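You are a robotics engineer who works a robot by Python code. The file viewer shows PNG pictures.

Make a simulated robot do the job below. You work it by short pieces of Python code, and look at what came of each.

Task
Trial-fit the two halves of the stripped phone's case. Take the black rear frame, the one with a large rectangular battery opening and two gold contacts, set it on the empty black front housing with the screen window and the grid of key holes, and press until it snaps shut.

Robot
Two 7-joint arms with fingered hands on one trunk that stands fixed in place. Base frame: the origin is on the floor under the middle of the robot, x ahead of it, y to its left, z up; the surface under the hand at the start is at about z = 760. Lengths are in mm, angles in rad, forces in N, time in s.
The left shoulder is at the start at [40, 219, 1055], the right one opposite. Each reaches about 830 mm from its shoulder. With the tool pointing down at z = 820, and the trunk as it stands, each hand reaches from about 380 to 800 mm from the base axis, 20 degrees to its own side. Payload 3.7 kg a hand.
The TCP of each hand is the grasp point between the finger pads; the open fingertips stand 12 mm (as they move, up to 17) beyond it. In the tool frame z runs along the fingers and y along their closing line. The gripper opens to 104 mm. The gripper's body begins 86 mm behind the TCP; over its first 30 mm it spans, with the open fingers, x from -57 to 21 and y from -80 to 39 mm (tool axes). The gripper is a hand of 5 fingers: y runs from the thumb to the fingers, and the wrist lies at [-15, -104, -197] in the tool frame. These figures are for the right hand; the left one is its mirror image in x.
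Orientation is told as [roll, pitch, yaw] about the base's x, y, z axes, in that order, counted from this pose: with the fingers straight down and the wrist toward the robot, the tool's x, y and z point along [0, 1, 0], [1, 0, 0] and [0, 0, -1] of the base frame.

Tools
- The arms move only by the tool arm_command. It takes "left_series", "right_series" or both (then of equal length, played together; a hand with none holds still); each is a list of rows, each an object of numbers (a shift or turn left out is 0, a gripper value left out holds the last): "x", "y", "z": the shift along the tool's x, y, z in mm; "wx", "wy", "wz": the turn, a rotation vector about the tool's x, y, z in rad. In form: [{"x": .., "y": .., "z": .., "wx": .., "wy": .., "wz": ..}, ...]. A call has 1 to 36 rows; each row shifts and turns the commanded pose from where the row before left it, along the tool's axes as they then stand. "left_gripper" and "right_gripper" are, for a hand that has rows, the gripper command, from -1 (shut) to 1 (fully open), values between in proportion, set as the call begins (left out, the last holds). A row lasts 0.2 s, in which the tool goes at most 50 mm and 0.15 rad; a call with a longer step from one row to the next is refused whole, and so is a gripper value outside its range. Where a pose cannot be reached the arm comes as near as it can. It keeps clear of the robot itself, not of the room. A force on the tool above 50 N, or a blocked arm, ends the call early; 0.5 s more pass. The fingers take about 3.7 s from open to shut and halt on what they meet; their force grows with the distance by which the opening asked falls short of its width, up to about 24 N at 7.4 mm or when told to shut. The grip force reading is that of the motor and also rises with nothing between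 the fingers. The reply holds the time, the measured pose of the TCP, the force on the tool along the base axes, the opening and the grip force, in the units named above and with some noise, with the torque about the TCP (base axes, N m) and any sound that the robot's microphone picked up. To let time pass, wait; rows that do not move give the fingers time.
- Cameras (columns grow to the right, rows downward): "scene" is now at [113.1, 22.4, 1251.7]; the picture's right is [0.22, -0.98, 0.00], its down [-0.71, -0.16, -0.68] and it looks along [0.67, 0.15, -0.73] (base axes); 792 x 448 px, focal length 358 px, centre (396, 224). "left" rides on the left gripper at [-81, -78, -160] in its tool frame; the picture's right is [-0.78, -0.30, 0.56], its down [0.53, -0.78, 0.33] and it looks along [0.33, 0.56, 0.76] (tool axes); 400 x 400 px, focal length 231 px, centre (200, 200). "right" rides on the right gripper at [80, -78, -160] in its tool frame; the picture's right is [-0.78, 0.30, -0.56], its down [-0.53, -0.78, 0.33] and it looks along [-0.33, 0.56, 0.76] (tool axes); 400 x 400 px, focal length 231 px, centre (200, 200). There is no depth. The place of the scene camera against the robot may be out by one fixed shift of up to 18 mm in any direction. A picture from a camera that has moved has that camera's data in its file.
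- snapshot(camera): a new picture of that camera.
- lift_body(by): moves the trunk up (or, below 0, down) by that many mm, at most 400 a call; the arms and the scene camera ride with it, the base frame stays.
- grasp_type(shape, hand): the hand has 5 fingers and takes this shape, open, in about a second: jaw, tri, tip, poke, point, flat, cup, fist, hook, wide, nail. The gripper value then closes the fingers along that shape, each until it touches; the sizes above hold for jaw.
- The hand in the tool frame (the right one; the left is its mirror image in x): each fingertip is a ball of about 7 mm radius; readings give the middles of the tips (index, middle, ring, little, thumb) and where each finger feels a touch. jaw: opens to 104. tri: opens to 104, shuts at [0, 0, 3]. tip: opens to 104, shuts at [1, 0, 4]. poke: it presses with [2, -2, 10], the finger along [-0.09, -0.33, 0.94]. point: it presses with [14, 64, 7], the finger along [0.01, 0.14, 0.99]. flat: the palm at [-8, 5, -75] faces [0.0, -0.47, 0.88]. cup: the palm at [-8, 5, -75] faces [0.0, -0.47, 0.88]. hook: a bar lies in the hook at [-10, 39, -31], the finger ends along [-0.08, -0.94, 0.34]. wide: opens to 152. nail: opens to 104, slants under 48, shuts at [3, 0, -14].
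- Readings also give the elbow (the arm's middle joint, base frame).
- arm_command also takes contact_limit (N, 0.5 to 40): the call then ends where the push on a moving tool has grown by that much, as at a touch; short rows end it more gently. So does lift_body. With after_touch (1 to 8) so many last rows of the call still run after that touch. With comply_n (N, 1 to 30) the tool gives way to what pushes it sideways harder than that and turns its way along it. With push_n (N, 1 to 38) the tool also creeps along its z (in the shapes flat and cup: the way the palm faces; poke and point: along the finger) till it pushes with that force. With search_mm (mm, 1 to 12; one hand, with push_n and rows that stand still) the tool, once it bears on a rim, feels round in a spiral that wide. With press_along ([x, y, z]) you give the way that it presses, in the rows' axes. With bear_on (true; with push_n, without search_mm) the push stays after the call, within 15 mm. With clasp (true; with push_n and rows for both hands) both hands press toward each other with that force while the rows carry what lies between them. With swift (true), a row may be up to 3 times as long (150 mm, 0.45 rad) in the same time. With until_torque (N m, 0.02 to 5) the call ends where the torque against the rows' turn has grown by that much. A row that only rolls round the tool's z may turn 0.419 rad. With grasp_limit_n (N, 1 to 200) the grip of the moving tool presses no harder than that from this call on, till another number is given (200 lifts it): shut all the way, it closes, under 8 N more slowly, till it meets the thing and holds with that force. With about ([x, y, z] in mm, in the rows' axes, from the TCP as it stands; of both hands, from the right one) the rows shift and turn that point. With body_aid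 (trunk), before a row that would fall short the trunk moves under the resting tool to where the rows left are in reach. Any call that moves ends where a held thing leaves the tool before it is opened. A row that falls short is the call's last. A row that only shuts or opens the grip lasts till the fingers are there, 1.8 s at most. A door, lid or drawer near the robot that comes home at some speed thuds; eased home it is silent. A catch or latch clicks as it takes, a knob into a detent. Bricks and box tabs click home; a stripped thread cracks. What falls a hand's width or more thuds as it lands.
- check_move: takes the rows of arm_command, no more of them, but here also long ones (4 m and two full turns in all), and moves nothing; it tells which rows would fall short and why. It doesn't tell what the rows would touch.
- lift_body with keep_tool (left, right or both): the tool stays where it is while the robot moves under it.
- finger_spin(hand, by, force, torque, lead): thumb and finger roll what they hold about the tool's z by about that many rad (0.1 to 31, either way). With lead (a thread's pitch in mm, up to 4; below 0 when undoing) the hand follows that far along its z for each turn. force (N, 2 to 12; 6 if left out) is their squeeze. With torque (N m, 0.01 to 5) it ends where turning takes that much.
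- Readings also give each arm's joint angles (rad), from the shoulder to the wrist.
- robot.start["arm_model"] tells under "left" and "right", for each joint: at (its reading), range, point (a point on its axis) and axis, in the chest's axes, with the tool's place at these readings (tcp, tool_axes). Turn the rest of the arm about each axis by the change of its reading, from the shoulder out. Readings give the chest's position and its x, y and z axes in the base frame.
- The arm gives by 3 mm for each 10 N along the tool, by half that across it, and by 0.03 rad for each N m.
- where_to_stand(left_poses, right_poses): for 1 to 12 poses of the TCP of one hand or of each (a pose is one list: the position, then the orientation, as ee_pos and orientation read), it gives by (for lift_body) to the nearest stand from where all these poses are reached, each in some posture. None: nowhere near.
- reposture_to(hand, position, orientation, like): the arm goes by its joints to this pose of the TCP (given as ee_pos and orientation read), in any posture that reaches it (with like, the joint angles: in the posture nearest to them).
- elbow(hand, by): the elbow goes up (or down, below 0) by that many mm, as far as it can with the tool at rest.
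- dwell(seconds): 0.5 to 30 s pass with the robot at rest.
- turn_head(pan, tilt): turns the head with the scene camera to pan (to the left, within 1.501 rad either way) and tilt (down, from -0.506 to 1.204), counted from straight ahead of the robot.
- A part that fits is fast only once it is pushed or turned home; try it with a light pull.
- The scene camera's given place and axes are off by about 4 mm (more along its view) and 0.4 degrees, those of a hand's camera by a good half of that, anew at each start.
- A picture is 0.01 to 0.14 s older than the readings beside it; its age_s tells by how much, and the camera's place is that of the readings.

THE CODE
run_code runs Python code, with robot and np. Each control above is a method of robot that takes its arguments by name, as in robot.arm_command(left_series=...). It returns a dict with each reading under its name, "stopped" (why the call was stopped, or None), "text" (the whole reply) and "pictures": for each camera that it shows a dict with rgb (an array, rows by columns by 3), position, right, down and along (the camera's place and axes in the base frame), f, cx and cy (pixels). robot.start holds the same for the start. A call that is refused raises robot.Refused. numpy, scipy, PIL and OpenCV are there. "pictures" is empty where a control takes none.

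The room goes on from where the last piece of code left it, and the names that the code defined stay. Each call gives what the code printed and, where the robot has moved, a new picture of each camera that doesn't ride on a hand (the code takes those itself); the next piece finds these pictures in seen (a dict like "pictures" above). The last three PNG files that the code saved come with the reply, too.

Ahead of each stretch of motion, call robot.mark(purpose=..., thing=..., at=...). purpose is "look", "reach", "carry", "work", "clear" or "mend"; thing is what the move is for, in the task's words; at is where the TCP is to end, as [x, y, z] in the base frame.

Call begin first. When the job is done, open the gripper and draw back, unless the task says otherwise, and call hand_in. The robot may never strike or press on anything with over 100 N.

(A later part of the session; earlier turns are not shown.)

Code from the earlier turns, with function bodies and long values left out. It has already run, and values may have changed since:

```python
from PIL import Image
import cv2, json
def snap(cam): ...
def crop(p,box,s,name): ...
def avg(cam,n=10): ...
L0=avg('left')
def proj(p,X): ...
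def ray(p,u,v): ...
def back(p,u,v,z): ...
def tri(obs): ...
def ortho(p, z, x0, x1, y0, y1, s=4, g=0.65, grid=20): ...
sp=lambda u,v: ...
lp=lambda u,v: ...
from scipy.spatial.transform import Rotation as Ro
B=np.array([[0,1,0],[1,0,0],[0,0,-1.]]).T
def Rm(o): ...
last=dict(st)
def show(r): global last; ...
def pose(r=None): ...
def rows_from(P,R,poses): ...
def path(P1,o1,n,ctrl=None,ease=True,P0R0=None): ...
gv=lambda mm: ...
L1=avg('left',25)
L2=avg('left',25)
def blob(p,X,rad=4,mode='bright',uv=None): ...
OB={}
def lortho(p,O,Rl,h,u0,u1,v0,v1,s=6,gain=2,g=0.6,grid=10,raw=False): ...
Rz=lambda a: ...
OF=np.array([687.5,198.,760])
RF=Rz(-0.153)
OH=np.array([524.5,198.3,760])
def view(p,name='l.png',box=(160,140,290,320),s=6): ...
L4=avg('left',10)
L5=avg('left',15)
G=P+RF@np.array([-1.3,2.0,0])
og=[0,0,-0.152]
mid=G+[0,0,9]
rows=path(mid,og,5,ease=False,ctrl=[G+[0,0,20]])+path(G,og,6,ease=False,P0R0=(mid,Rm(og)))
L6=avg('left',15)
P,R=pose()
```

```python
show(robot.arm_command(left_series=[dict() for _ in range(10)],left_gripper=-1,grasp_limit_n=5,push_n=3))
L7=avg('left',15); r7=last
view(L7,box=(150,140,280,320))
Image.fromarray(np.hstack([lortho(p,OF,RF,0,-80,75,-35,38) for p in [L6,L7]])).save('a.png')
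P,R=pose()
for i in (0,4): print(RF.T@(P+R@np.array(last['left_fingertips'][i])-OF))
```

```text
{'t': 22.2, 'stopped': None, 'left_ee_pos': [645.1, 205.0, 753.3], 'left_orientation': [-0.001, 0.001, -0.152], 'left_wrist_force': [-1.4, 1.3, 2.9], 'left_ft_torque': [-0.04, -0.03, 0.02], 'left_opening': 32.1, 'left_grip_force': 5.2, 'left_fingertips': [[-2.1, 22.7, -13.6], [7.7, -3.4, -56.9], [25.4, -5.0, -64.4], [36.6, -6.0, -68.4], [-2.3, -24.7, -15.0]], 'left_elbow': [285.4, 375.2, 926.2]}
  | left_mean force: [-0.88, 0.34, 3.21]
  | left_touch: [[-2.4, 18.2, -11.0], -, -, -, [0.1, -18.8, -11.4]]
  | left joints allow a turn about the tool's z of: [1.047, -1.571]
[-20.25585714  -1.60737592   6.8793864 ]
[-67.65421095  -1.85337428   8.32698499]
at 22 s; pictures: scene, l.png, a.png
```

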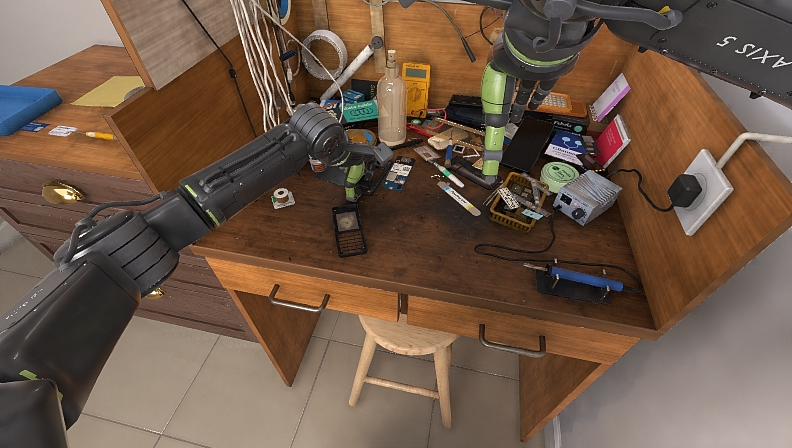

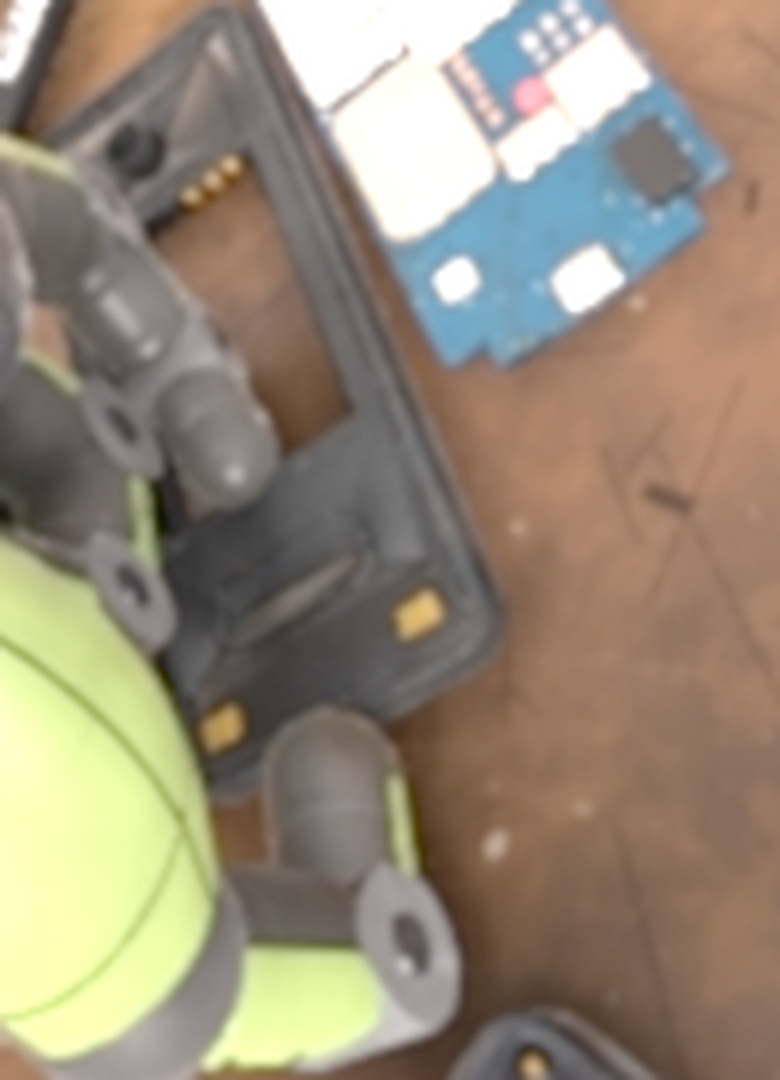

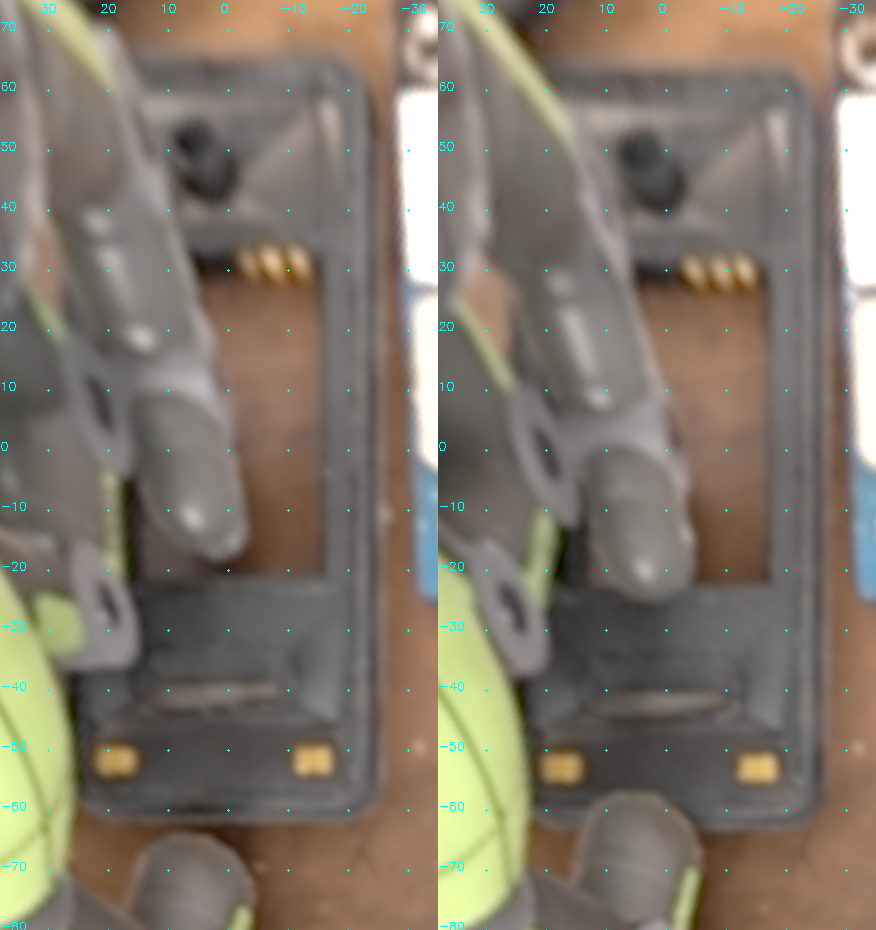

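```python
robot.mark(purpose='carry',thing='black rear frame',at=[485,182,765])
show(robot.arm_command(left_series=[dict(z=-4),dict(z=-8),dict(z=-6)]))
L8=avg('left',15); r8=last
view(L8,box=(150,130,280,320))
P7,R7=pose(r7); P,R=pose()
# frame's local axes in the tool
OFt=R7.T@(OF+RF@np.array([-3,-1.8,0.])-P7); RFt=R7.T@RF
def held(p,r,h=0,**k):
    P,R=pose(r); return lortho(p,P+R@OFt,R@RFt,h,-80,75,-40,38,**k)
Image.fromarray(np.hstack([held(L7,r7),held(L8,r8)])).save('a.png')
```

```text
{'t': 23.2, 'stopped': None, 'left_ee_pos': [645.1, 204.4, 770.8], 'left_orientation': [-0.001, 0.001, -0.152], 'left_wrist_force': [0.2, -0.4, -0.2], 'left_ft_torque': [-0.01, 0.02, -0.01], 'left_opening': 31.4, 'left_grip_force': 5.1, 'left_fingertips': [[-2.3, 23.0, -13.4], [7.7, -3.4, -56.9], [25.4, -5.0, -64.4], [36.6, -6.0, -68.4], [-2.3, -24.7, -15.0]], 'left_elbow': [286.8, 376.7, 930.5]}
  | left_touch: [[0.7, 18.3, -9.5], -, -, -, [0.9, -19.5, -9.7]]
  | left joints allow a turn about the tool's z of: [1.047, -1.745]
at 23 s; pictures: scene, l.png, a.png
```

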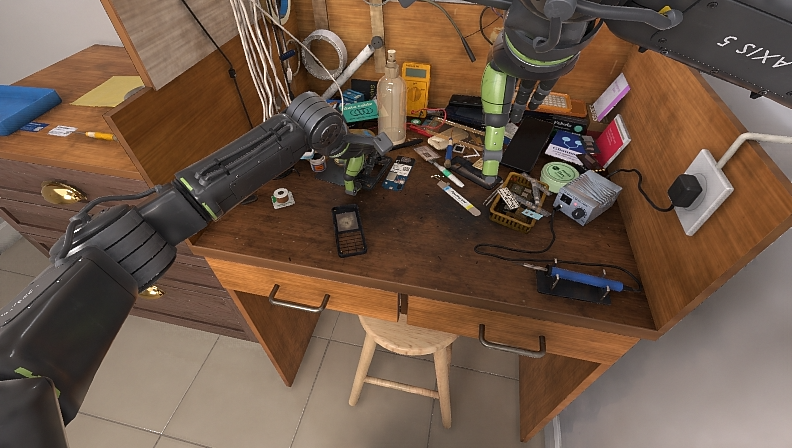

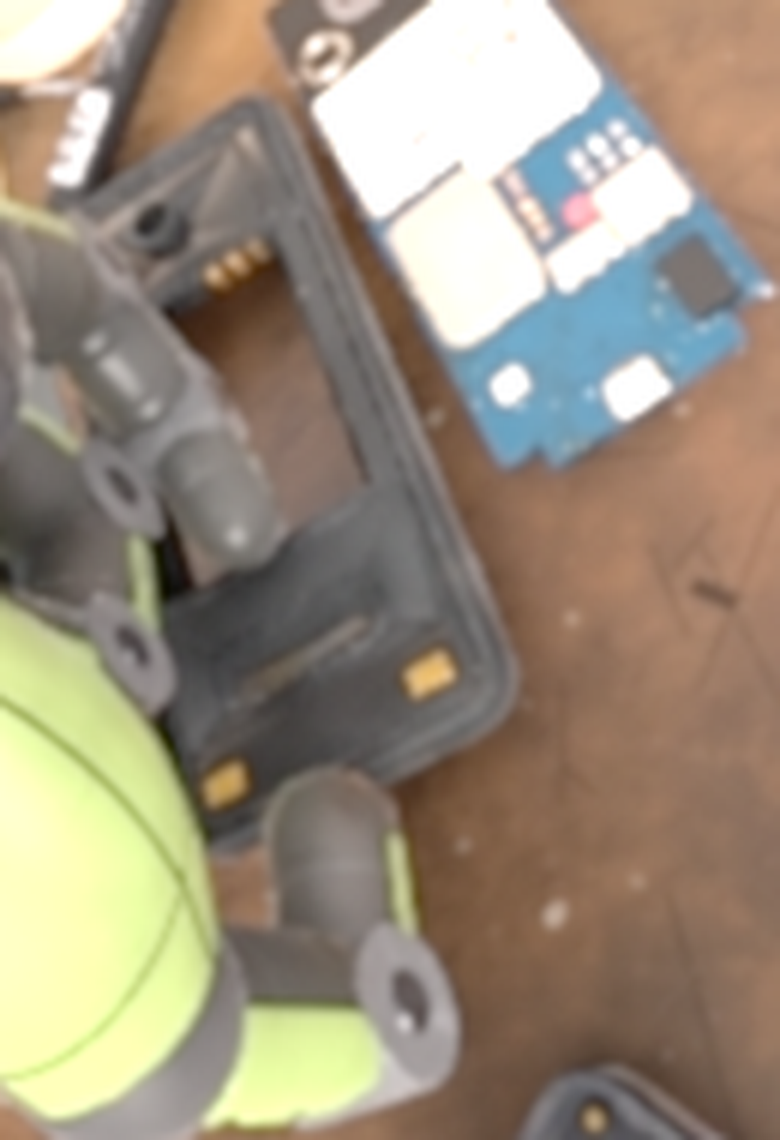

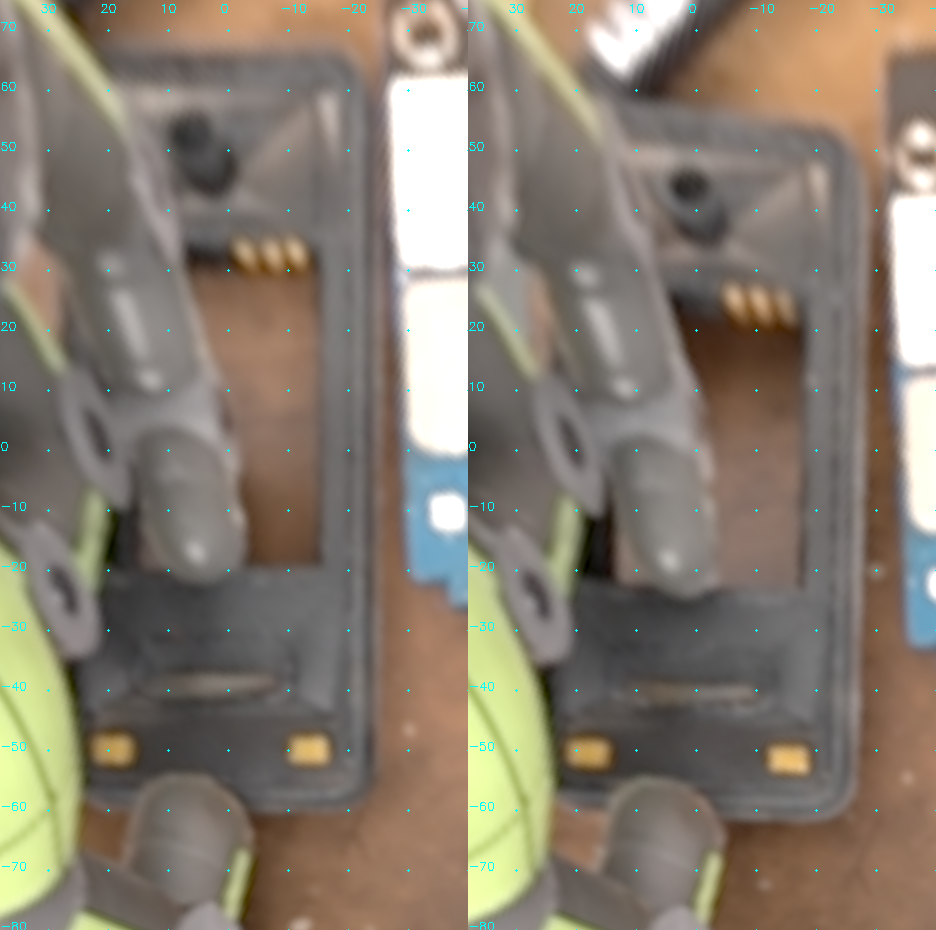

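```python
from scipy.optimize import least_squares
from scipy.ndimage import map_coordinates
def samp(p,uv,img):
    return map_coordinates(img,[uv[...,1]-.5,uv[...,0]-.5],order=1)
def edge_find(p,X,N,w=4.0):
    # X world point, N outward dir (toward the brown); chroma crossing
    im=p['f32']; c=(im[...,0]-im[...,2])/(im.sum(-1)+10)
    t=np.linspace(-w,w,41); uv=proj(p,X+t[:,None]*N); s=samp(p,uv,c)
    lo=np.mean(s[:6]);hi=np.mean(s[-6:])
    if hi-lo<0.06: return None
    m=(lo+hi)/2; idx=np.where((s[:-1]<m)&(s[1:]>=m))[0]
    if len(idx)==0: return None
    i=idx[np.argmin(abs(t[idx]))]; f=(m-s[i])/(s[i+1]-s[i])
    return uv[i]*(1-f)+uv[i+1]*f
P7,R7=pose(r7); O7=P7+R7@OFt; A7=R7@RFt
def bp(p,uv,O,A,h):
    d=A.T@ray(p,*uv); c=A.T@(p['position']-O); return c+d*(h-c[2])/d[2]
ED=[]
for pts,n,h,w in [([(u,-24) for u in range(-50,20,10)],(0,-1),0.5,3),([(-60.5,v) for v in (-16,-12,-8)],(-1,0),0.5,3),([(66.5,v) for v in (-14,-8,-2,4,10)],(1,0),4.5,4),([(u,-15.2) for u in (-14,-6,2,10,18)],(0,1),4,3),([(-19.5,v) for v in (-11,-8,-5)],(1,0),5,3)]:
    for q in pts:
        N=np.array([*n,0.]); uv=edge_find(L7,O7+A7@np.array([*q,0]),A7@N,w)
        if uv is not None: ED.append((bp(L7,uv,O7,A7,h),N))
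PT=[]
for q,m,rad,h in [((-50,19.3),'gold',7,5),((-50,-13.5),'gold',7,5),((32.5,-7),'gold',9,3),((53,6.5),'dark',2,10)]:
    uv=blob(L7,O7+A7@np.array([*q,0]),rad,m); PT.append((bp(L7,uv,O7,A7,h),m,rad))
print([e[0].round(1).tolist() for e in ED]);print([e[0].round(1) for e in PT])
def fitframe(p,O,A,use_edges=None,verbose=True,pts=(0,1,2,3)):
    for it in range(4):
        ob=[(PT[i][0],blob(p,O+A@PT[i][0],PT[i][2],PT[i][1]),[2,2,1,0.7][i]) for i in pts]
        eo=[]
        for k,(X,N) in enumerate(ED):
            if use_edges is not None and k not in use_edges: continue
            uv=edge_find(p,O+A@X,A@N,4 if it<2 else 3)
            if uv is None: continue
            T=np.cross(N,[0,0,1]); t=proj(p,O+A@(X+T))-proj(p,O+A@X); n=np.array([-t[1],t[0]])/np.linalg.norm(t)
            eo.append((X,uv,n))
        def res(x):
            A2=A@Ro.from_rotvec(x[3:]).as_matrix();O2=O+x[:3]
            return np.concatenate([(proj(p,O2+A2@X)-uv)*w for X,uv,w in ob]+[[(proj(p,O2+A2@X)-uv)@n for X,uv,n in eo]])
        s=least_squares(res,np.zeros(6),loss='soft_l1',f_scale=0.4)
        O=O+s.x[:3];A=A@Ro.from_rotvec(s.x[3:]).as_matrix()
    if verbose: print('res',s.fun.round(1))
    return O,A
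P,R=pose(r8)
A0=R@RFt@Ro.from_rotvec([0.05,0.08,0]).as_matrix(); O0=P+R@OFt+R@RFt@np.array([-55,0,0])-A0@np.array([-55,0,0])
O8,A8=fitframe(L8,O0,A0)
print(O8,Ro.from_matrix(A8).as_euler('xyz'))
print('in tool',R.T@(O8-P),OFt)
for q in [(-59,24,0),(-59,-24,0),(59,24,0),(59,-24,0)]: print((O8+A8@np.array(q)).round(1))
for q in [(-59,0,5),(-23,0,5)]: print(R.T@(O8+A8@np.array(q)-P),OFt+RFt@np.array(q))
```

```text
[[-50.2, -24.6, 0.5], [-40.3, -25.2, 0.5], [-30.3, -25.3, 0.5], [-20.3, -25.0, 0.5], [-10.4, -25.2, 0.5], [-0.4, -25.3, 0.5], [9.6, -25.6, 0.5], [-60.6, -16.2, 0.5], [-60.5, -12.2, 0.5], [-61.0, -8.2, 0.5], [61.6, -15.9, 4.5], [61.3, -10.1, 4.5], [61.0, -4.2, 4.5], [61.3, 1.6, 4.5], [62.0, 7.4, 4.5], [-16.7, -16.7, 4.0], [-8.9, -16.8, 4.0], [-1.1, -17.0, 4.0], [6.7, -17.0, 4.0], [14.4, -16.9, 4.0], [-22.5, -13.2, 5.0], [-22.5, -10.3, 5.0], [-22.3, -7.4, 5.0]]
[array([-51.2,  35.7,   5. ]), array([-52.3, -15.9,   5. ]), array([29.7, -9.8,  3. ]), array([40.7,  1.6, 10. ])]
res [ 0.  -0.4 -0.5  0.2 -1.4 -1.8  2.   3.9 -2.5 -2.  -2.1 -0.6 -0.2  0.
 -0.3 -3.9 -4.   0.7 -0.2 -0.   0.2  0.3 -1.1 -1.3 -0.5 -0.4 -0.4]
[660.6723944  188.3906244  805.46071799] [ 0.20616923  0.25414738 -0.0483872 ]
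in tool [-13.50156294  17.78224416 -34.66503334] [-2.30301761 39.96252665 -6.73766624]
[606.  214.6 825. ]
[601.3 167.7 815.5]
[720.1 209.  795.4]
[715.3 162.2 785.9]
[-20.31808635 -37.70610425 -54.17344689] [ -2.24895865 -19.04241435 -11.67872031]
[-16.70528409  -3.04032846 -45.16058669] [ -2.28499462  16.95754965 -11.71468427]
at 23 s; pictures: none, as the robot has not moved
```

```python
def blob(p,X,rad=4,mode='bright',uv=None):
    u,v=(proj(p,X) if uv is None else np.array(uv))-0.5
    im=p['f32']
    g=(im[...,0]-im[...,2])*(im[...,0]>im[...,1]) if mode=='gold' else im.sum(-1)*(1 if mode=='bright' else -1)
    for it in range(4):
        iu,iv=int(round(u)),int(round(v))
        if iu<rad or iv<rad or iu>=g.shape[1]-rad or iv>=g.shape[0]-rad: return None
        w=g[iv-rad:iv+rad+1,iu-rad:iu+rad+1]
        bg=np.median(w); w=np.clip(w-bg-0.4*(w.max()-bg),0,None)
        vv,uu=np.mgrid[iv-rad:iv+rad+1,iu-rad:iu+rad+1]
        u,v=(w*uu).sum()/w.sum(),(w*vv).sum()/w.sum()
    return np.array([u+.5,v+.5])
PT=[]
for q,m,rad,h in [((-50,19.3),'gold',6,5),((-50,-13.5),'gold',6,5),((32.5,-7),'gold',8,3),((53,6.5),'dark',2,10)]:
    uv=blob(L7,O7+A7@np.array([*q,0]),rad,m); PT.append((bp(L7,uv,O7,A7,h),m,rad))
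print([e[0].round(1) for e in PT])
O8,A8=fitframe(L8,O0,A0)
print(O8,Ro.from_matrix(A8).as_euler('xyz'))
print('in tool',R.T@(O8-P),OFt)
for q in [(-59,24,0),(-59,-24,0),(59,24,0),(59,-24,0)]: print((O8+A8@np.array(q)).round(1))
for q in [(-59,0,5),(-23,0,5)]: print(R.T@(O8+A8@np.array(q)-P),OFt+RFt@np.array(q))
Image.fromarray(np.hstack([lortho(L7,O7,A7,4,-80,75,-40,38),lortho(L8,O8,A8,4,-80,75,-40,38)])).save('a.png')
```

```text
[array([-52.2,  15.8,   5. ]), array([-52.3, -15.9,   5. ]), array([ 27.1, -10. ,   3. ]), array([40.8,  1.6, 10. ])]
res [-0.   0.   1.8 -0.1  2.3 -0.4 -0.6  0.2  0.4  0.5  0.   0.8  0.9  1.
  0.5 -0.1 -0.1 -0.3 -0.3 -0.1  0.2  0.2  0.2 -0.2  0.3  0.3  0.8  1.1
 -0.2 -0.2 -0.5]
[682.8503388  195.72194001 773.69353145] [ 0.102048    0.05958581 -0.14264572]
in tool [-2.86495295 38.62616472 -2.92929558] [-2.30301761 39.96252665 -6.73766624]
[628.1 227.7 779.6]
[621.  180.5 774.8]
[744.7 211.  772.6]
[737.6 163.7 767.7]
[ -3.93084957 -19.97404469 -11.34828142] [ -2.24895865 -19.04241435 -11.67872031]
[-3.59259018 15.9626194  -9.24073422] [ -2.28499462  16.95754965 -11.71468427]
at 23 s; pictures: a.png
```

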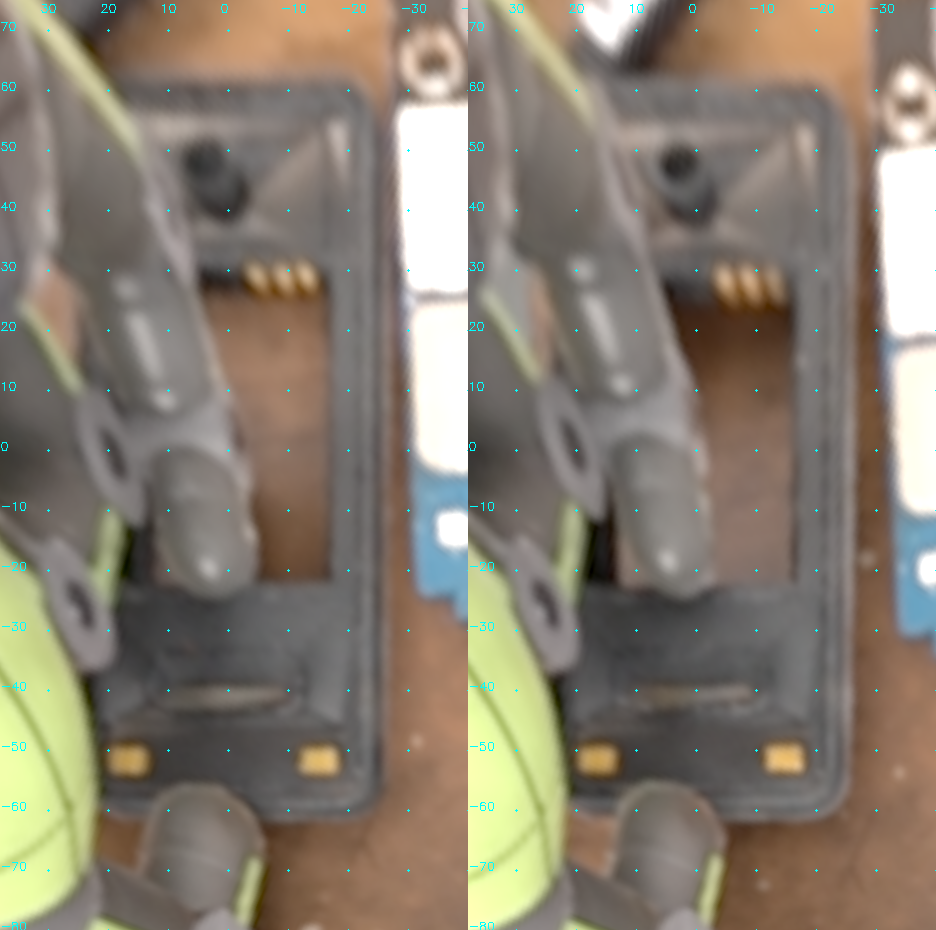

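```python
RH=Rz(0.44)
P,R=pose(r8)
At=RFt@Ro.from_rotvec([0.06,0.065,0]).as_matrix(); Ot=np.array([-2.4,39.3,-2.0])
def tool_for(O,A,Ot,At):
    R=A@At.T; return O-R@Ot,R
Pg,Rg=tool_for(OH+[0,0,25],RH,Ot,At)
print(Pg,Ro.from_matrix(Rg@B.T).as_euler('xyz'))
rows=path(Pg,Rg,12,ctrl=[P+[-15,0,22],Pg+[25,0,12]])
print(robot.check_move(left_series=rows)['text'])
robot.mark(purpose='carry',thing='black rear frame',at=[float(Pg[0]),float(Pg[1]),761])
show(robot.arm_command(left_series=rows))
L9=avg('left',20); r9=last
view(L9,box=(150,130,290,320))
P,R=pose()
Image.fromarray(np.hstack([held(L8,r8),held(L9,r9),lortho(L9,OH,RH,0,-80,75,-40,38)])).save('a.png')
```

```text
[488.21371673 183.60477063 780.35178746] [-0.06114561 -0.06390267  0.44289291]
every row is in reach
left fingertips at the last pose, as now bent (base frame): [[508.0, 192.0, 794.0], [477.0, 191.0, 835.0], [467.0, 206.0, 841.0], [461.0, 217.0, 846.0], [465.0, 172.0, 793.0]]
{'t': 26.1, 'stopped': None, 'left_ee_pos': [489.2, 183.9, 779.5], 'left_orientation': [-0.055, -0.062, 0.445], 'left_wrist_force': [-0.6, 0.4, 0.3], 'left_ft_torque': [-0.01, 0.01, 0.02], 'left_opening': 31.4, 'left_grip_force': 5.0, 'left_fingertips': [[-2.3, 23.0, -13.4], [7.7, -3.4, -56.9], [25.4, -5.0, -64.4], [36.6, -6.0, -68.4], [-2.3, -24.7, -15.0]], 'left_elbow': [236.2, 407.8, 891.2]}
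  | left_touch: [[0.9, 18.0, -8.1], -, -, -, [0.2, -18.9, -9.3]]
  | left joints allow a turn about the tool's z of: [4.363, -0.349]
at 26 s; pictures: scene, l.png, a.png
```

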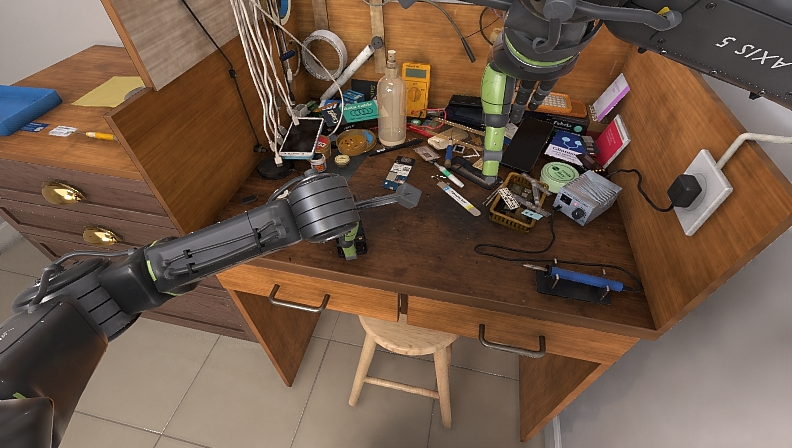

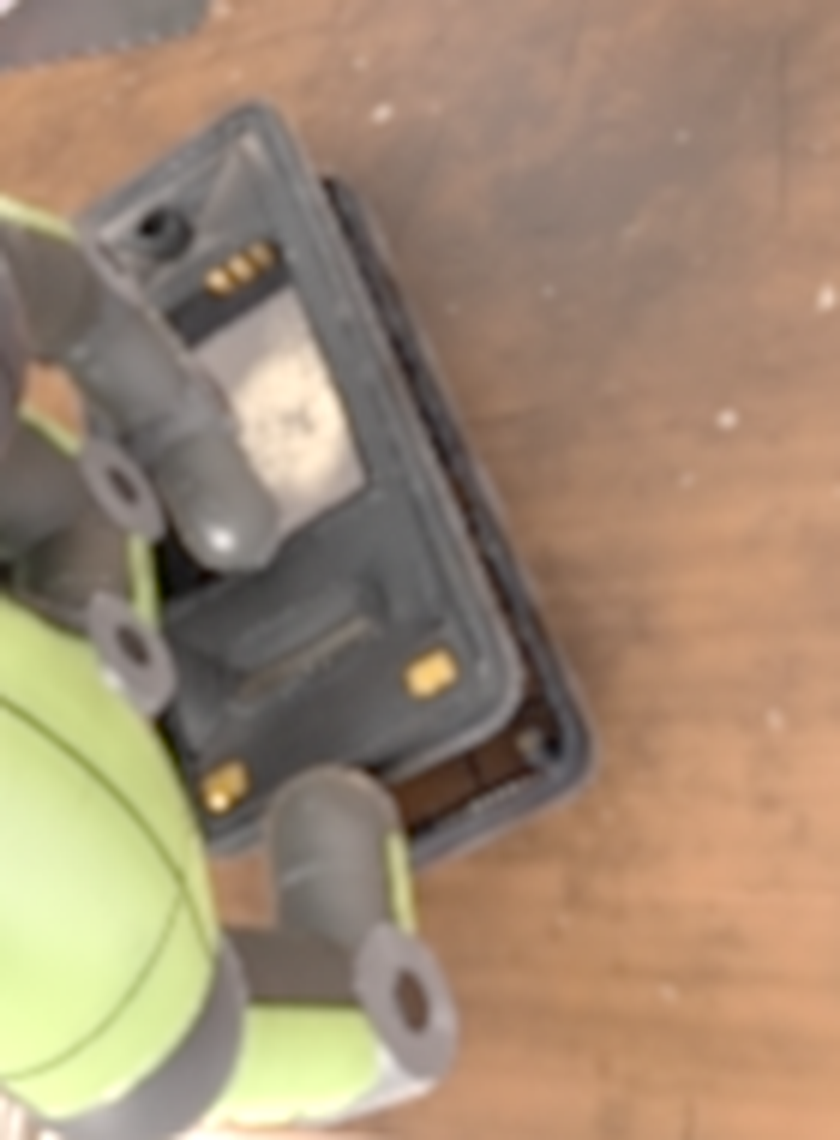

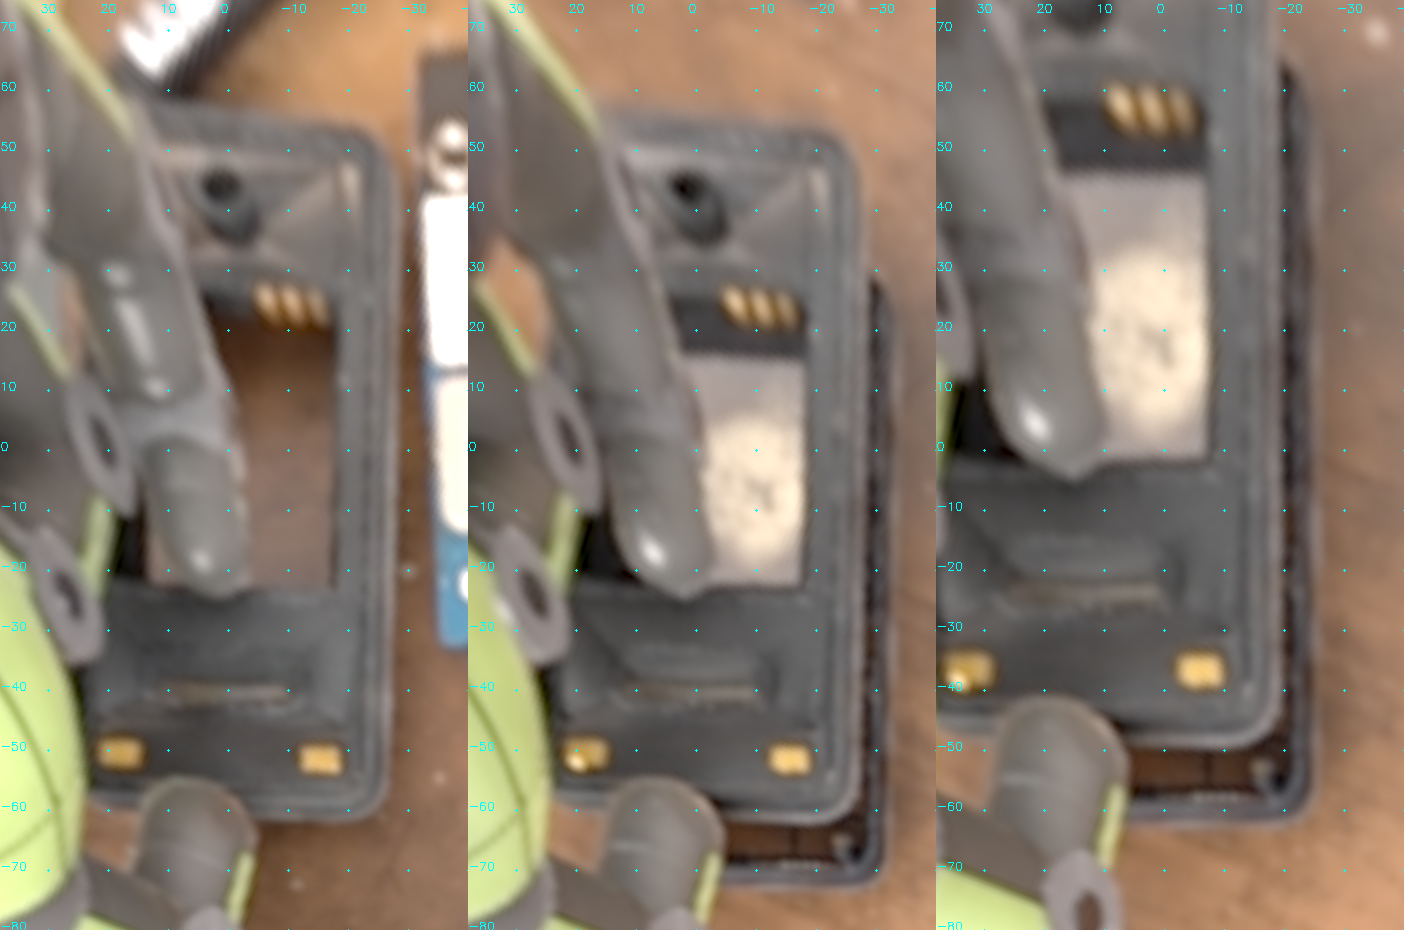

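```python
from scipy.ndimage import gaussian_filter
def hp(im,s1=0.5,s2=4):
    g=np.log(im.sum(-1)+15); return gaussian_filter(g,s1)-gaussian_filter(g,s2)
def match(a,b,r,c,hw,sr):
    t=a[r-hw:r+hw+1,c-hw:c+hw+1].astype(np.float32); w=b[r-hw-sr:r+hw+sr+1,c-hw-sr:c+hw+sr+1].astype(np.float32)
    m=cv2.matchTemplate(w,t,cv2.TM_CCOEFF_NORMED); i,j=np.unravel_index(m.argmax(),m.shape)
    if i in(0,2*sr) or j in (0,2*sr): return None
    di=(m[i-1,j]-m[i+1,j])/(2*(m[i-1,j]-2*m[i,j]+m[i+1,j]));dj=(m[i,j-1]-m[i,j+1])/(2*(m[i,j-1]-2*m[i,j]+m[i,j+1]))
    return i-sr+di,j-sr+dj,m[i,j]
def moved(p,x):
    q=dict(p);M=Ro.from_rotvec(x[3:]).as_matrix();q['position']=p['position']+x[:3]
    for k in('right','down','along'):q[k]=M@p[k]
    return q
def register(p,ref,O,A,box,thr=0.75,verbose=True):
    s=2
    a,us,vs=lortho(ref,O,A,0,*box,s=s,raw=True); b,_,_=lortho(p,O,A,0,*box,s=s,raw=True)
    ma=a.sum(-1)>1; mb=b.sum(-1)>1
    a=hp(a,1,6);b=hp(b,1.6,6);Xs=[];uvs=[]
    for r in range(26,len(us)-26,14):
        for c in range(26,len(vs)-26,14):
            if not(ma[r-25:r+26,c-25:c+26].all() and mb[r-25:r+26,c-25:c+26].all()):continue
            m=match(a,b,r,c,16,8)
            if m is None or m[2]<thr: continue
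            Xs.append(O+A@np.array([us[r],vs[c],0])); uvs.append(proj(p,O+A@np.array([us[r]-m[0]/s,vs[c]-m[1]/s,0])))
    Xs=np.array(Xs);uvs=np.array(uvs)
    f=lambda x:np.concatenate([(proj(moved(p,x),Xs)-uvs).ravel(),x[:3]*0.4,x[3:]*100])
    sol=least_squares(f,np.zeros(6),loss='soft_l1',f_scale=0.3)
    if verbose: print(len(Xs),'matches',sol.x.round(4),'rms',np.sqrt(np.mean(sol.fun[:-6]**2)).round(2))
    return moved(p,sol.x)
OH=np.array([524.5,198.3,760.3])
L9r=register(L9,L1,OH,RH,(-70,110,-130,-27))
L2r=register(L2,L1,OH,RH,(10,130,-130,-27))
L7r=register(L7,L2r,OH,RH,(20,105,-150,-27))
Image.fromarray(np.hstack([lortho(p,OH,RH,0,-75,75,-45,32) for p in [L1,L2r,L9r]])).save('a.png')
Image.fromarray(np.hstack([lortho(p,OH,RH,8.5,-70,70,-30,30,s=6,gain=3) for p in [L0,L1,L2r,L9r]])).save('l.png')
```

```text
code20:4: RuntimeWarning: invalid value encountered in log
  g=np.log(im.sum(-1)+15); return gaussian_filter(g,s1)-gaussian_filter(g,s2)
176 matches [ 2.4033e+00  2.1577e+00  2.4170e-01 -7.0000e-04  3.0000e-03 -1.5000e-03] rms 0.3
134 matches [-1.011   0.8208  0.7143 -0.0048 -0.0052 -0.0054] rms 0.46
116 matches [ 1.427e-01  4.959e-01  3.069e-01  9.000e-04  4.000e-04 -5.200e-03] rms 0.44
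at 26 s; pictures: a.png, l.png
```

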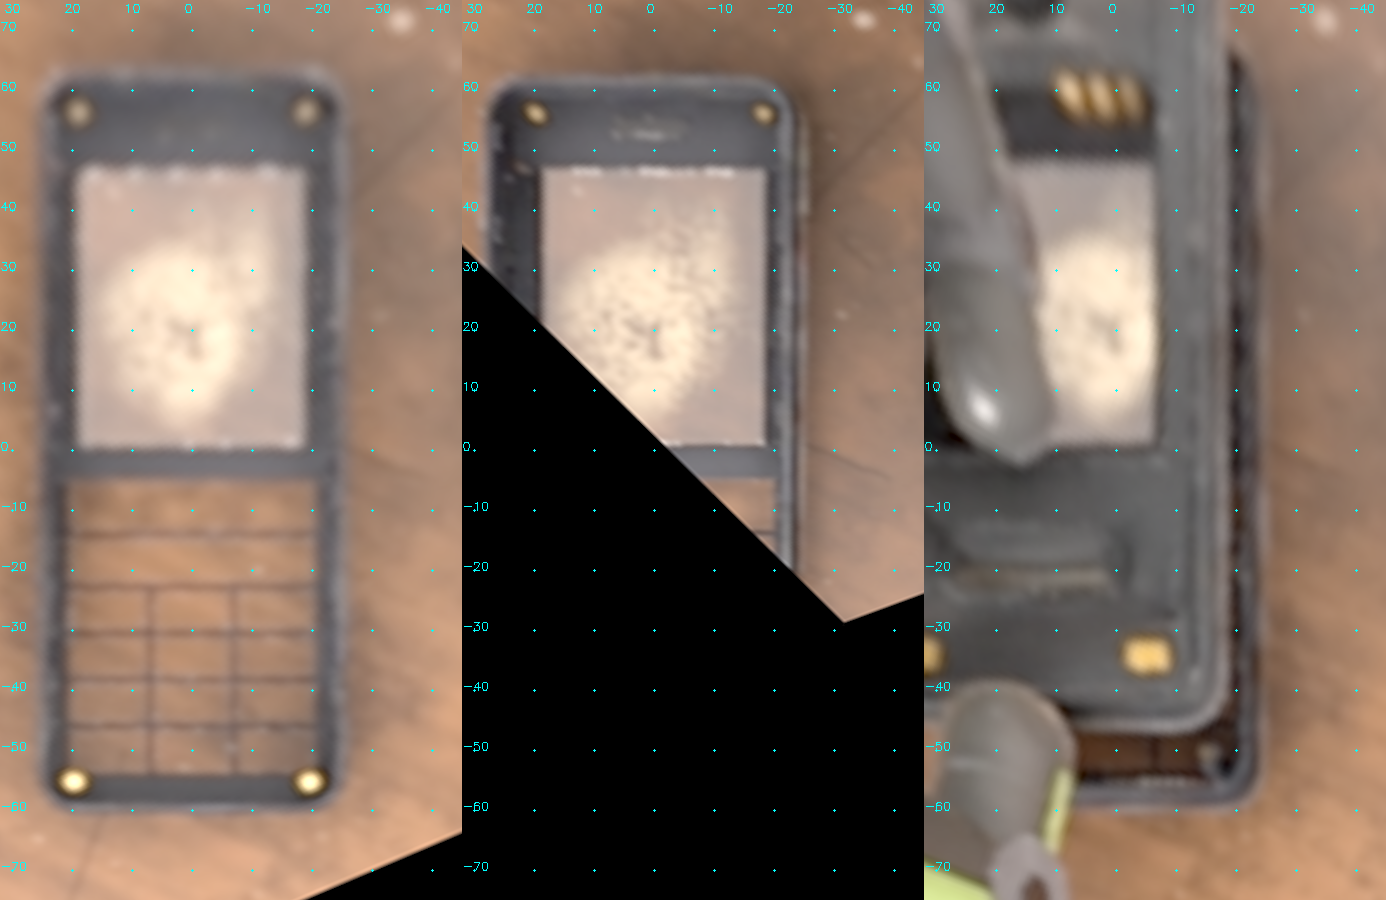

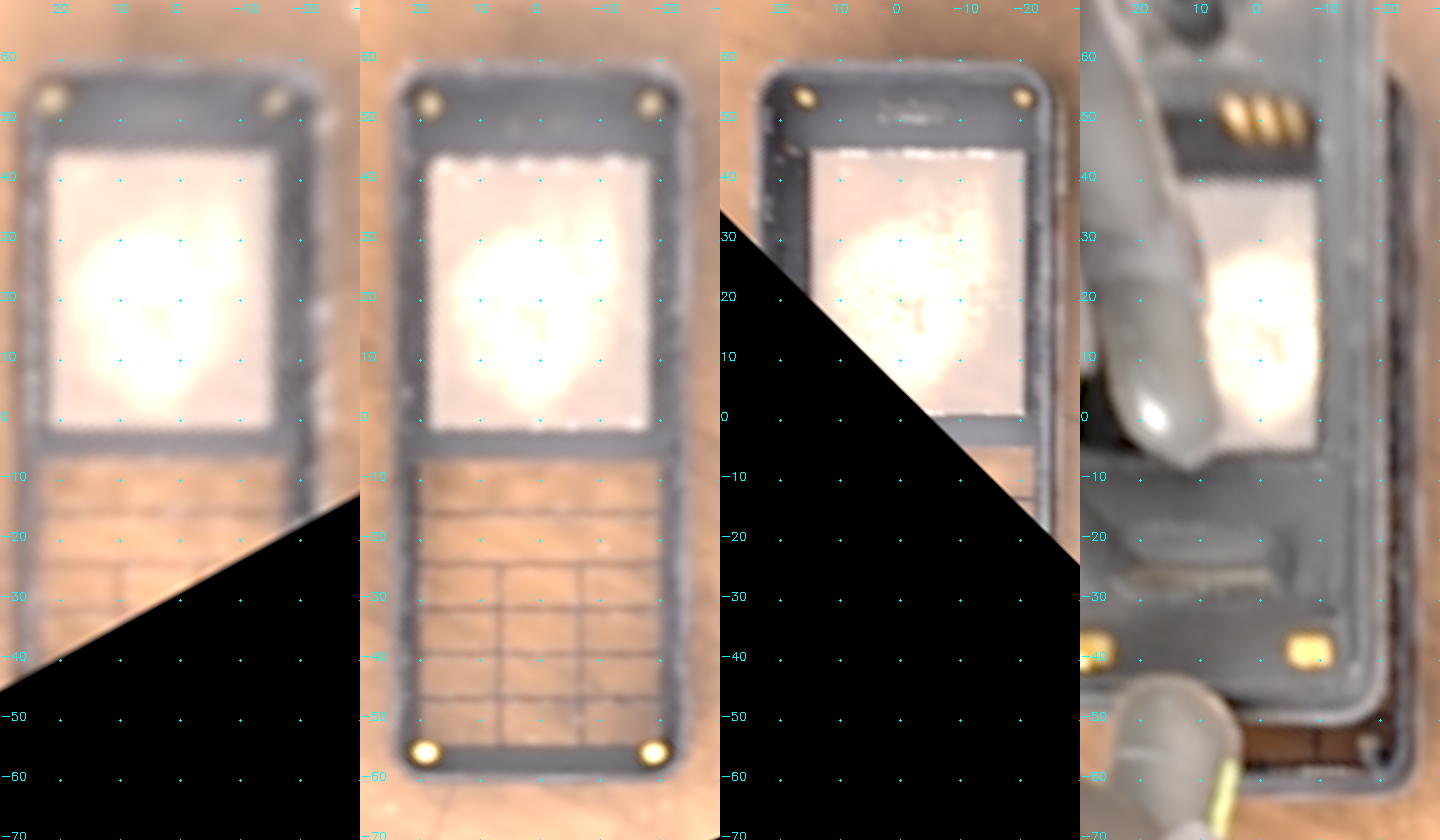

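```python
# frame model from L7r (lying on desk)
def gold(p,O,A,h=5):
    return [blob(p,O+A@np.array([-52.2,v,h]),6,'gold') for v in (15.8,-15.9)]
g=[back(L7r,*uv,765.3) for uv in gold(L7,O7,A7)]
print(g,np.linalg.norm(g[0]-g[1]),np.arctan2(-(g[0]-g[1])[0],(g[0]-g[1])[1]))
A7r=Rz(-0.160); O7r=(g[0]+g[1])/2+A7r@np.array([52,0,-5])
g=[back(L2r,*OB[k,'L2'],765.3) for k in('g1','g2')]
print(g,np.linalg.norm(g[0]-g[1]),np.arctan2(-(g[0]-g[1])[0],(g[0]-g[1])[1]))
A2r=Rz(-0.153); O2r=(g[0]+g[1])/2+A2r@np.array([52,0,-5])
def camR(p): return np.stack([p['right'],p['down'],p['along']],1)
def xfer(O,A,p,q):
    M=Ro.from_matrix(camR(q)@np.linalg.inv(camR(p))).as_matrix(); return q['position']+M@(O-p['position']),M@A
feat=[(-52,16,5,5),(-52,-16,5,6),(28,-10,3.5,6),(44,0,7,6),(56,-21,3,8),(-57,-21,1.5,7),(-22,-16,4,5),(20,-21,2,6),(-35,-22,2,6),(58,0,4,6)]
def feat_im(im):
    g=np.log(np.clip(im,0,None).sum(-1)+15); c=(im[...,0]-im[...,2])/(np.clip(im,0,None).sum(-1)+15)
    return np.dstack([g,4*c]).astype(np.float32)
def fit2(p,O,A,prior=None,use=None,verbose=True):
    s=4
    for it in range(3):
        Xs=[];uvs=[];Ws=[]
        for k,(u,v,h,hw) in enumerate(feat):
            if use is not None and k not in use: continue
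            a,_,_=lortho(L7r,O7r,A7r,h,u-hw,u+hw,v-hw,v+hw,s=s,raw=True)
            b,_,_=lortho(p,O,A,h,u-hw-3,u+hw+3,v-hw-3,v+hw+3,s=s,raw=True)
            m=cv2.matchTemplate(feat_im(b),feat_im(a),cv2.TM_CCOEFF_NORMED)
            ii,jj=np.mgrid[-12:13,-12:13]; 
            if k in(7,8): m=m-0.01*ii**2
            if k==9: m=m-0.01*jj**2
            m=cv2.resize(m.astype(np.float32),None,fx=5,fy=5,interpolation=cv2.INTER_CUBIC); i,j=np.unravel_index(m.argmax(),m.shape)
            du,dv=-(i-62)/5/s,-(j-62)/5/s
            if verbose and it==2: print(k,round(du,2),round(dv,2),round(float(m.max()),2),end=' | ')
            Xs.append([u,v,h]);uvs.append(proj(p,O+A@np.array([u+du,v+dv,h])))
        Xs=np.array(Xs,float);uvs=np.array(uvs)
        def f(x):
            A2=A@Ro.from_rotvec(x[3:]).as_matrix();O2=O+x[:3]
            return np.concatenate([(proj(p,O2+Xs@A2.T)-uvs).ravel(),prior(O2,A2) if prior else []])
        sol=least_squares(f,np.zeros(6),loss='soft_l1',f_scale=0.3)
        O=O+sol.x[:3];A=A@Ro.from_rotvec(sol.x[3:]).as_matrix()
    print()
    return O,A
P,R=pose(r8)
o7,a7=xfer(O7r,A7r,L7r,L7); c7=R7.T@(o7+a7@np.array([-42,0,4])-P7); print('pinch centre before lift',c7)
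for w in (0,1):
    O8,A8=fit2(L8,P+R@Ot,R@At,prior=lambda O,A:w*(R.T@(O+A@np.array([-42,0,4])-P)-c7-[0,0,1.5]))
    print(R.T@(O8+A8@np.array([-42,0,4])-P),Ro.from_matrix(A8).as_euler('xyz'))
    O9,A9=xfer(O8,A8,L8,L9r); print('rel housing',RH.T@(O9-OH),Ro.from_matrix(RH.T@A9).as_euler('xyz'))
Image.fromarray(np.hstack([lortho(L2r,O2r,A2r,3,-70,70,-30,30),lortho(L7r,O7r,A7r,3,-70,70,-30,30),lortho(L8,O8,A8,3,-70,70,-30,30),lortho(L9r,O9,A9,3,-70,70,-30,30)])).save('a.png')
R9=avg('right',15)
view(R9,'r.png',box=(0,100,100,240),s=7)
```

```text
[array([635.63830204, 220.48197391, 765.3       ]), array([630.50214557, 189.2300895 , 765.3       ])] 31.67112853360714 -0.16289095307434948
[array([639.04829462, 221.55732543, 765.3       ]), array([633.83308134, 190.33121334, 765.3       ])] 31.658624822446612 -0.16548708385934616
pinch centre before lift [ -2.29158918  -2.26508112 -10.66996321]
0 -0.15 -0.05 0.98 | 1 0.1 0.15 0.99 | 2 -0.9 0.35 0.77 | 3 0.6 -0.15 0.89 | 4 -3.1 -2.6 0.57 | 5 0.05 -0.2 0.92 | 6 -0.1 -0.3 0.86 | 7 0.0 0.65 0.79 | 8 0.1 0.1 0.88 | 9 0.35 -0.1 0.7 | 
[-2.95627004 -2.48180565 -8.09502234] [ 0.0907516   0.06634813 -0.14808432]
rel housing [ 3.07037181  0.29767694 24.33707563] [0.03651857 0.00654754 0.00522732]
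0 -0.35 -0.25 0.98 | 1 -0.1 0.15 0.99 | 2 -0.9 0.35 0.77 | 3 0.55 -0.15 0.89 | 4 -3.1 -2.6 0.58 | 5 -0.1 -0.3 0.92 | 6 -0.15 -0.3 0.86 | 7 0.0 0.65 0.79 | 8 0.1 0.1 0.88 | 9 0.35 -0.1 0.7 | 
[-3.06466609 -2.64519541 -8.72087151] [ 0.09897613  0.07036943 -0.14836725]
rel housing [ 2.85309001  0.23480495 24.79070653] [0.04475816 0.01054763 0.00472749]
at 26 s; pictures: a.png, r.png
```

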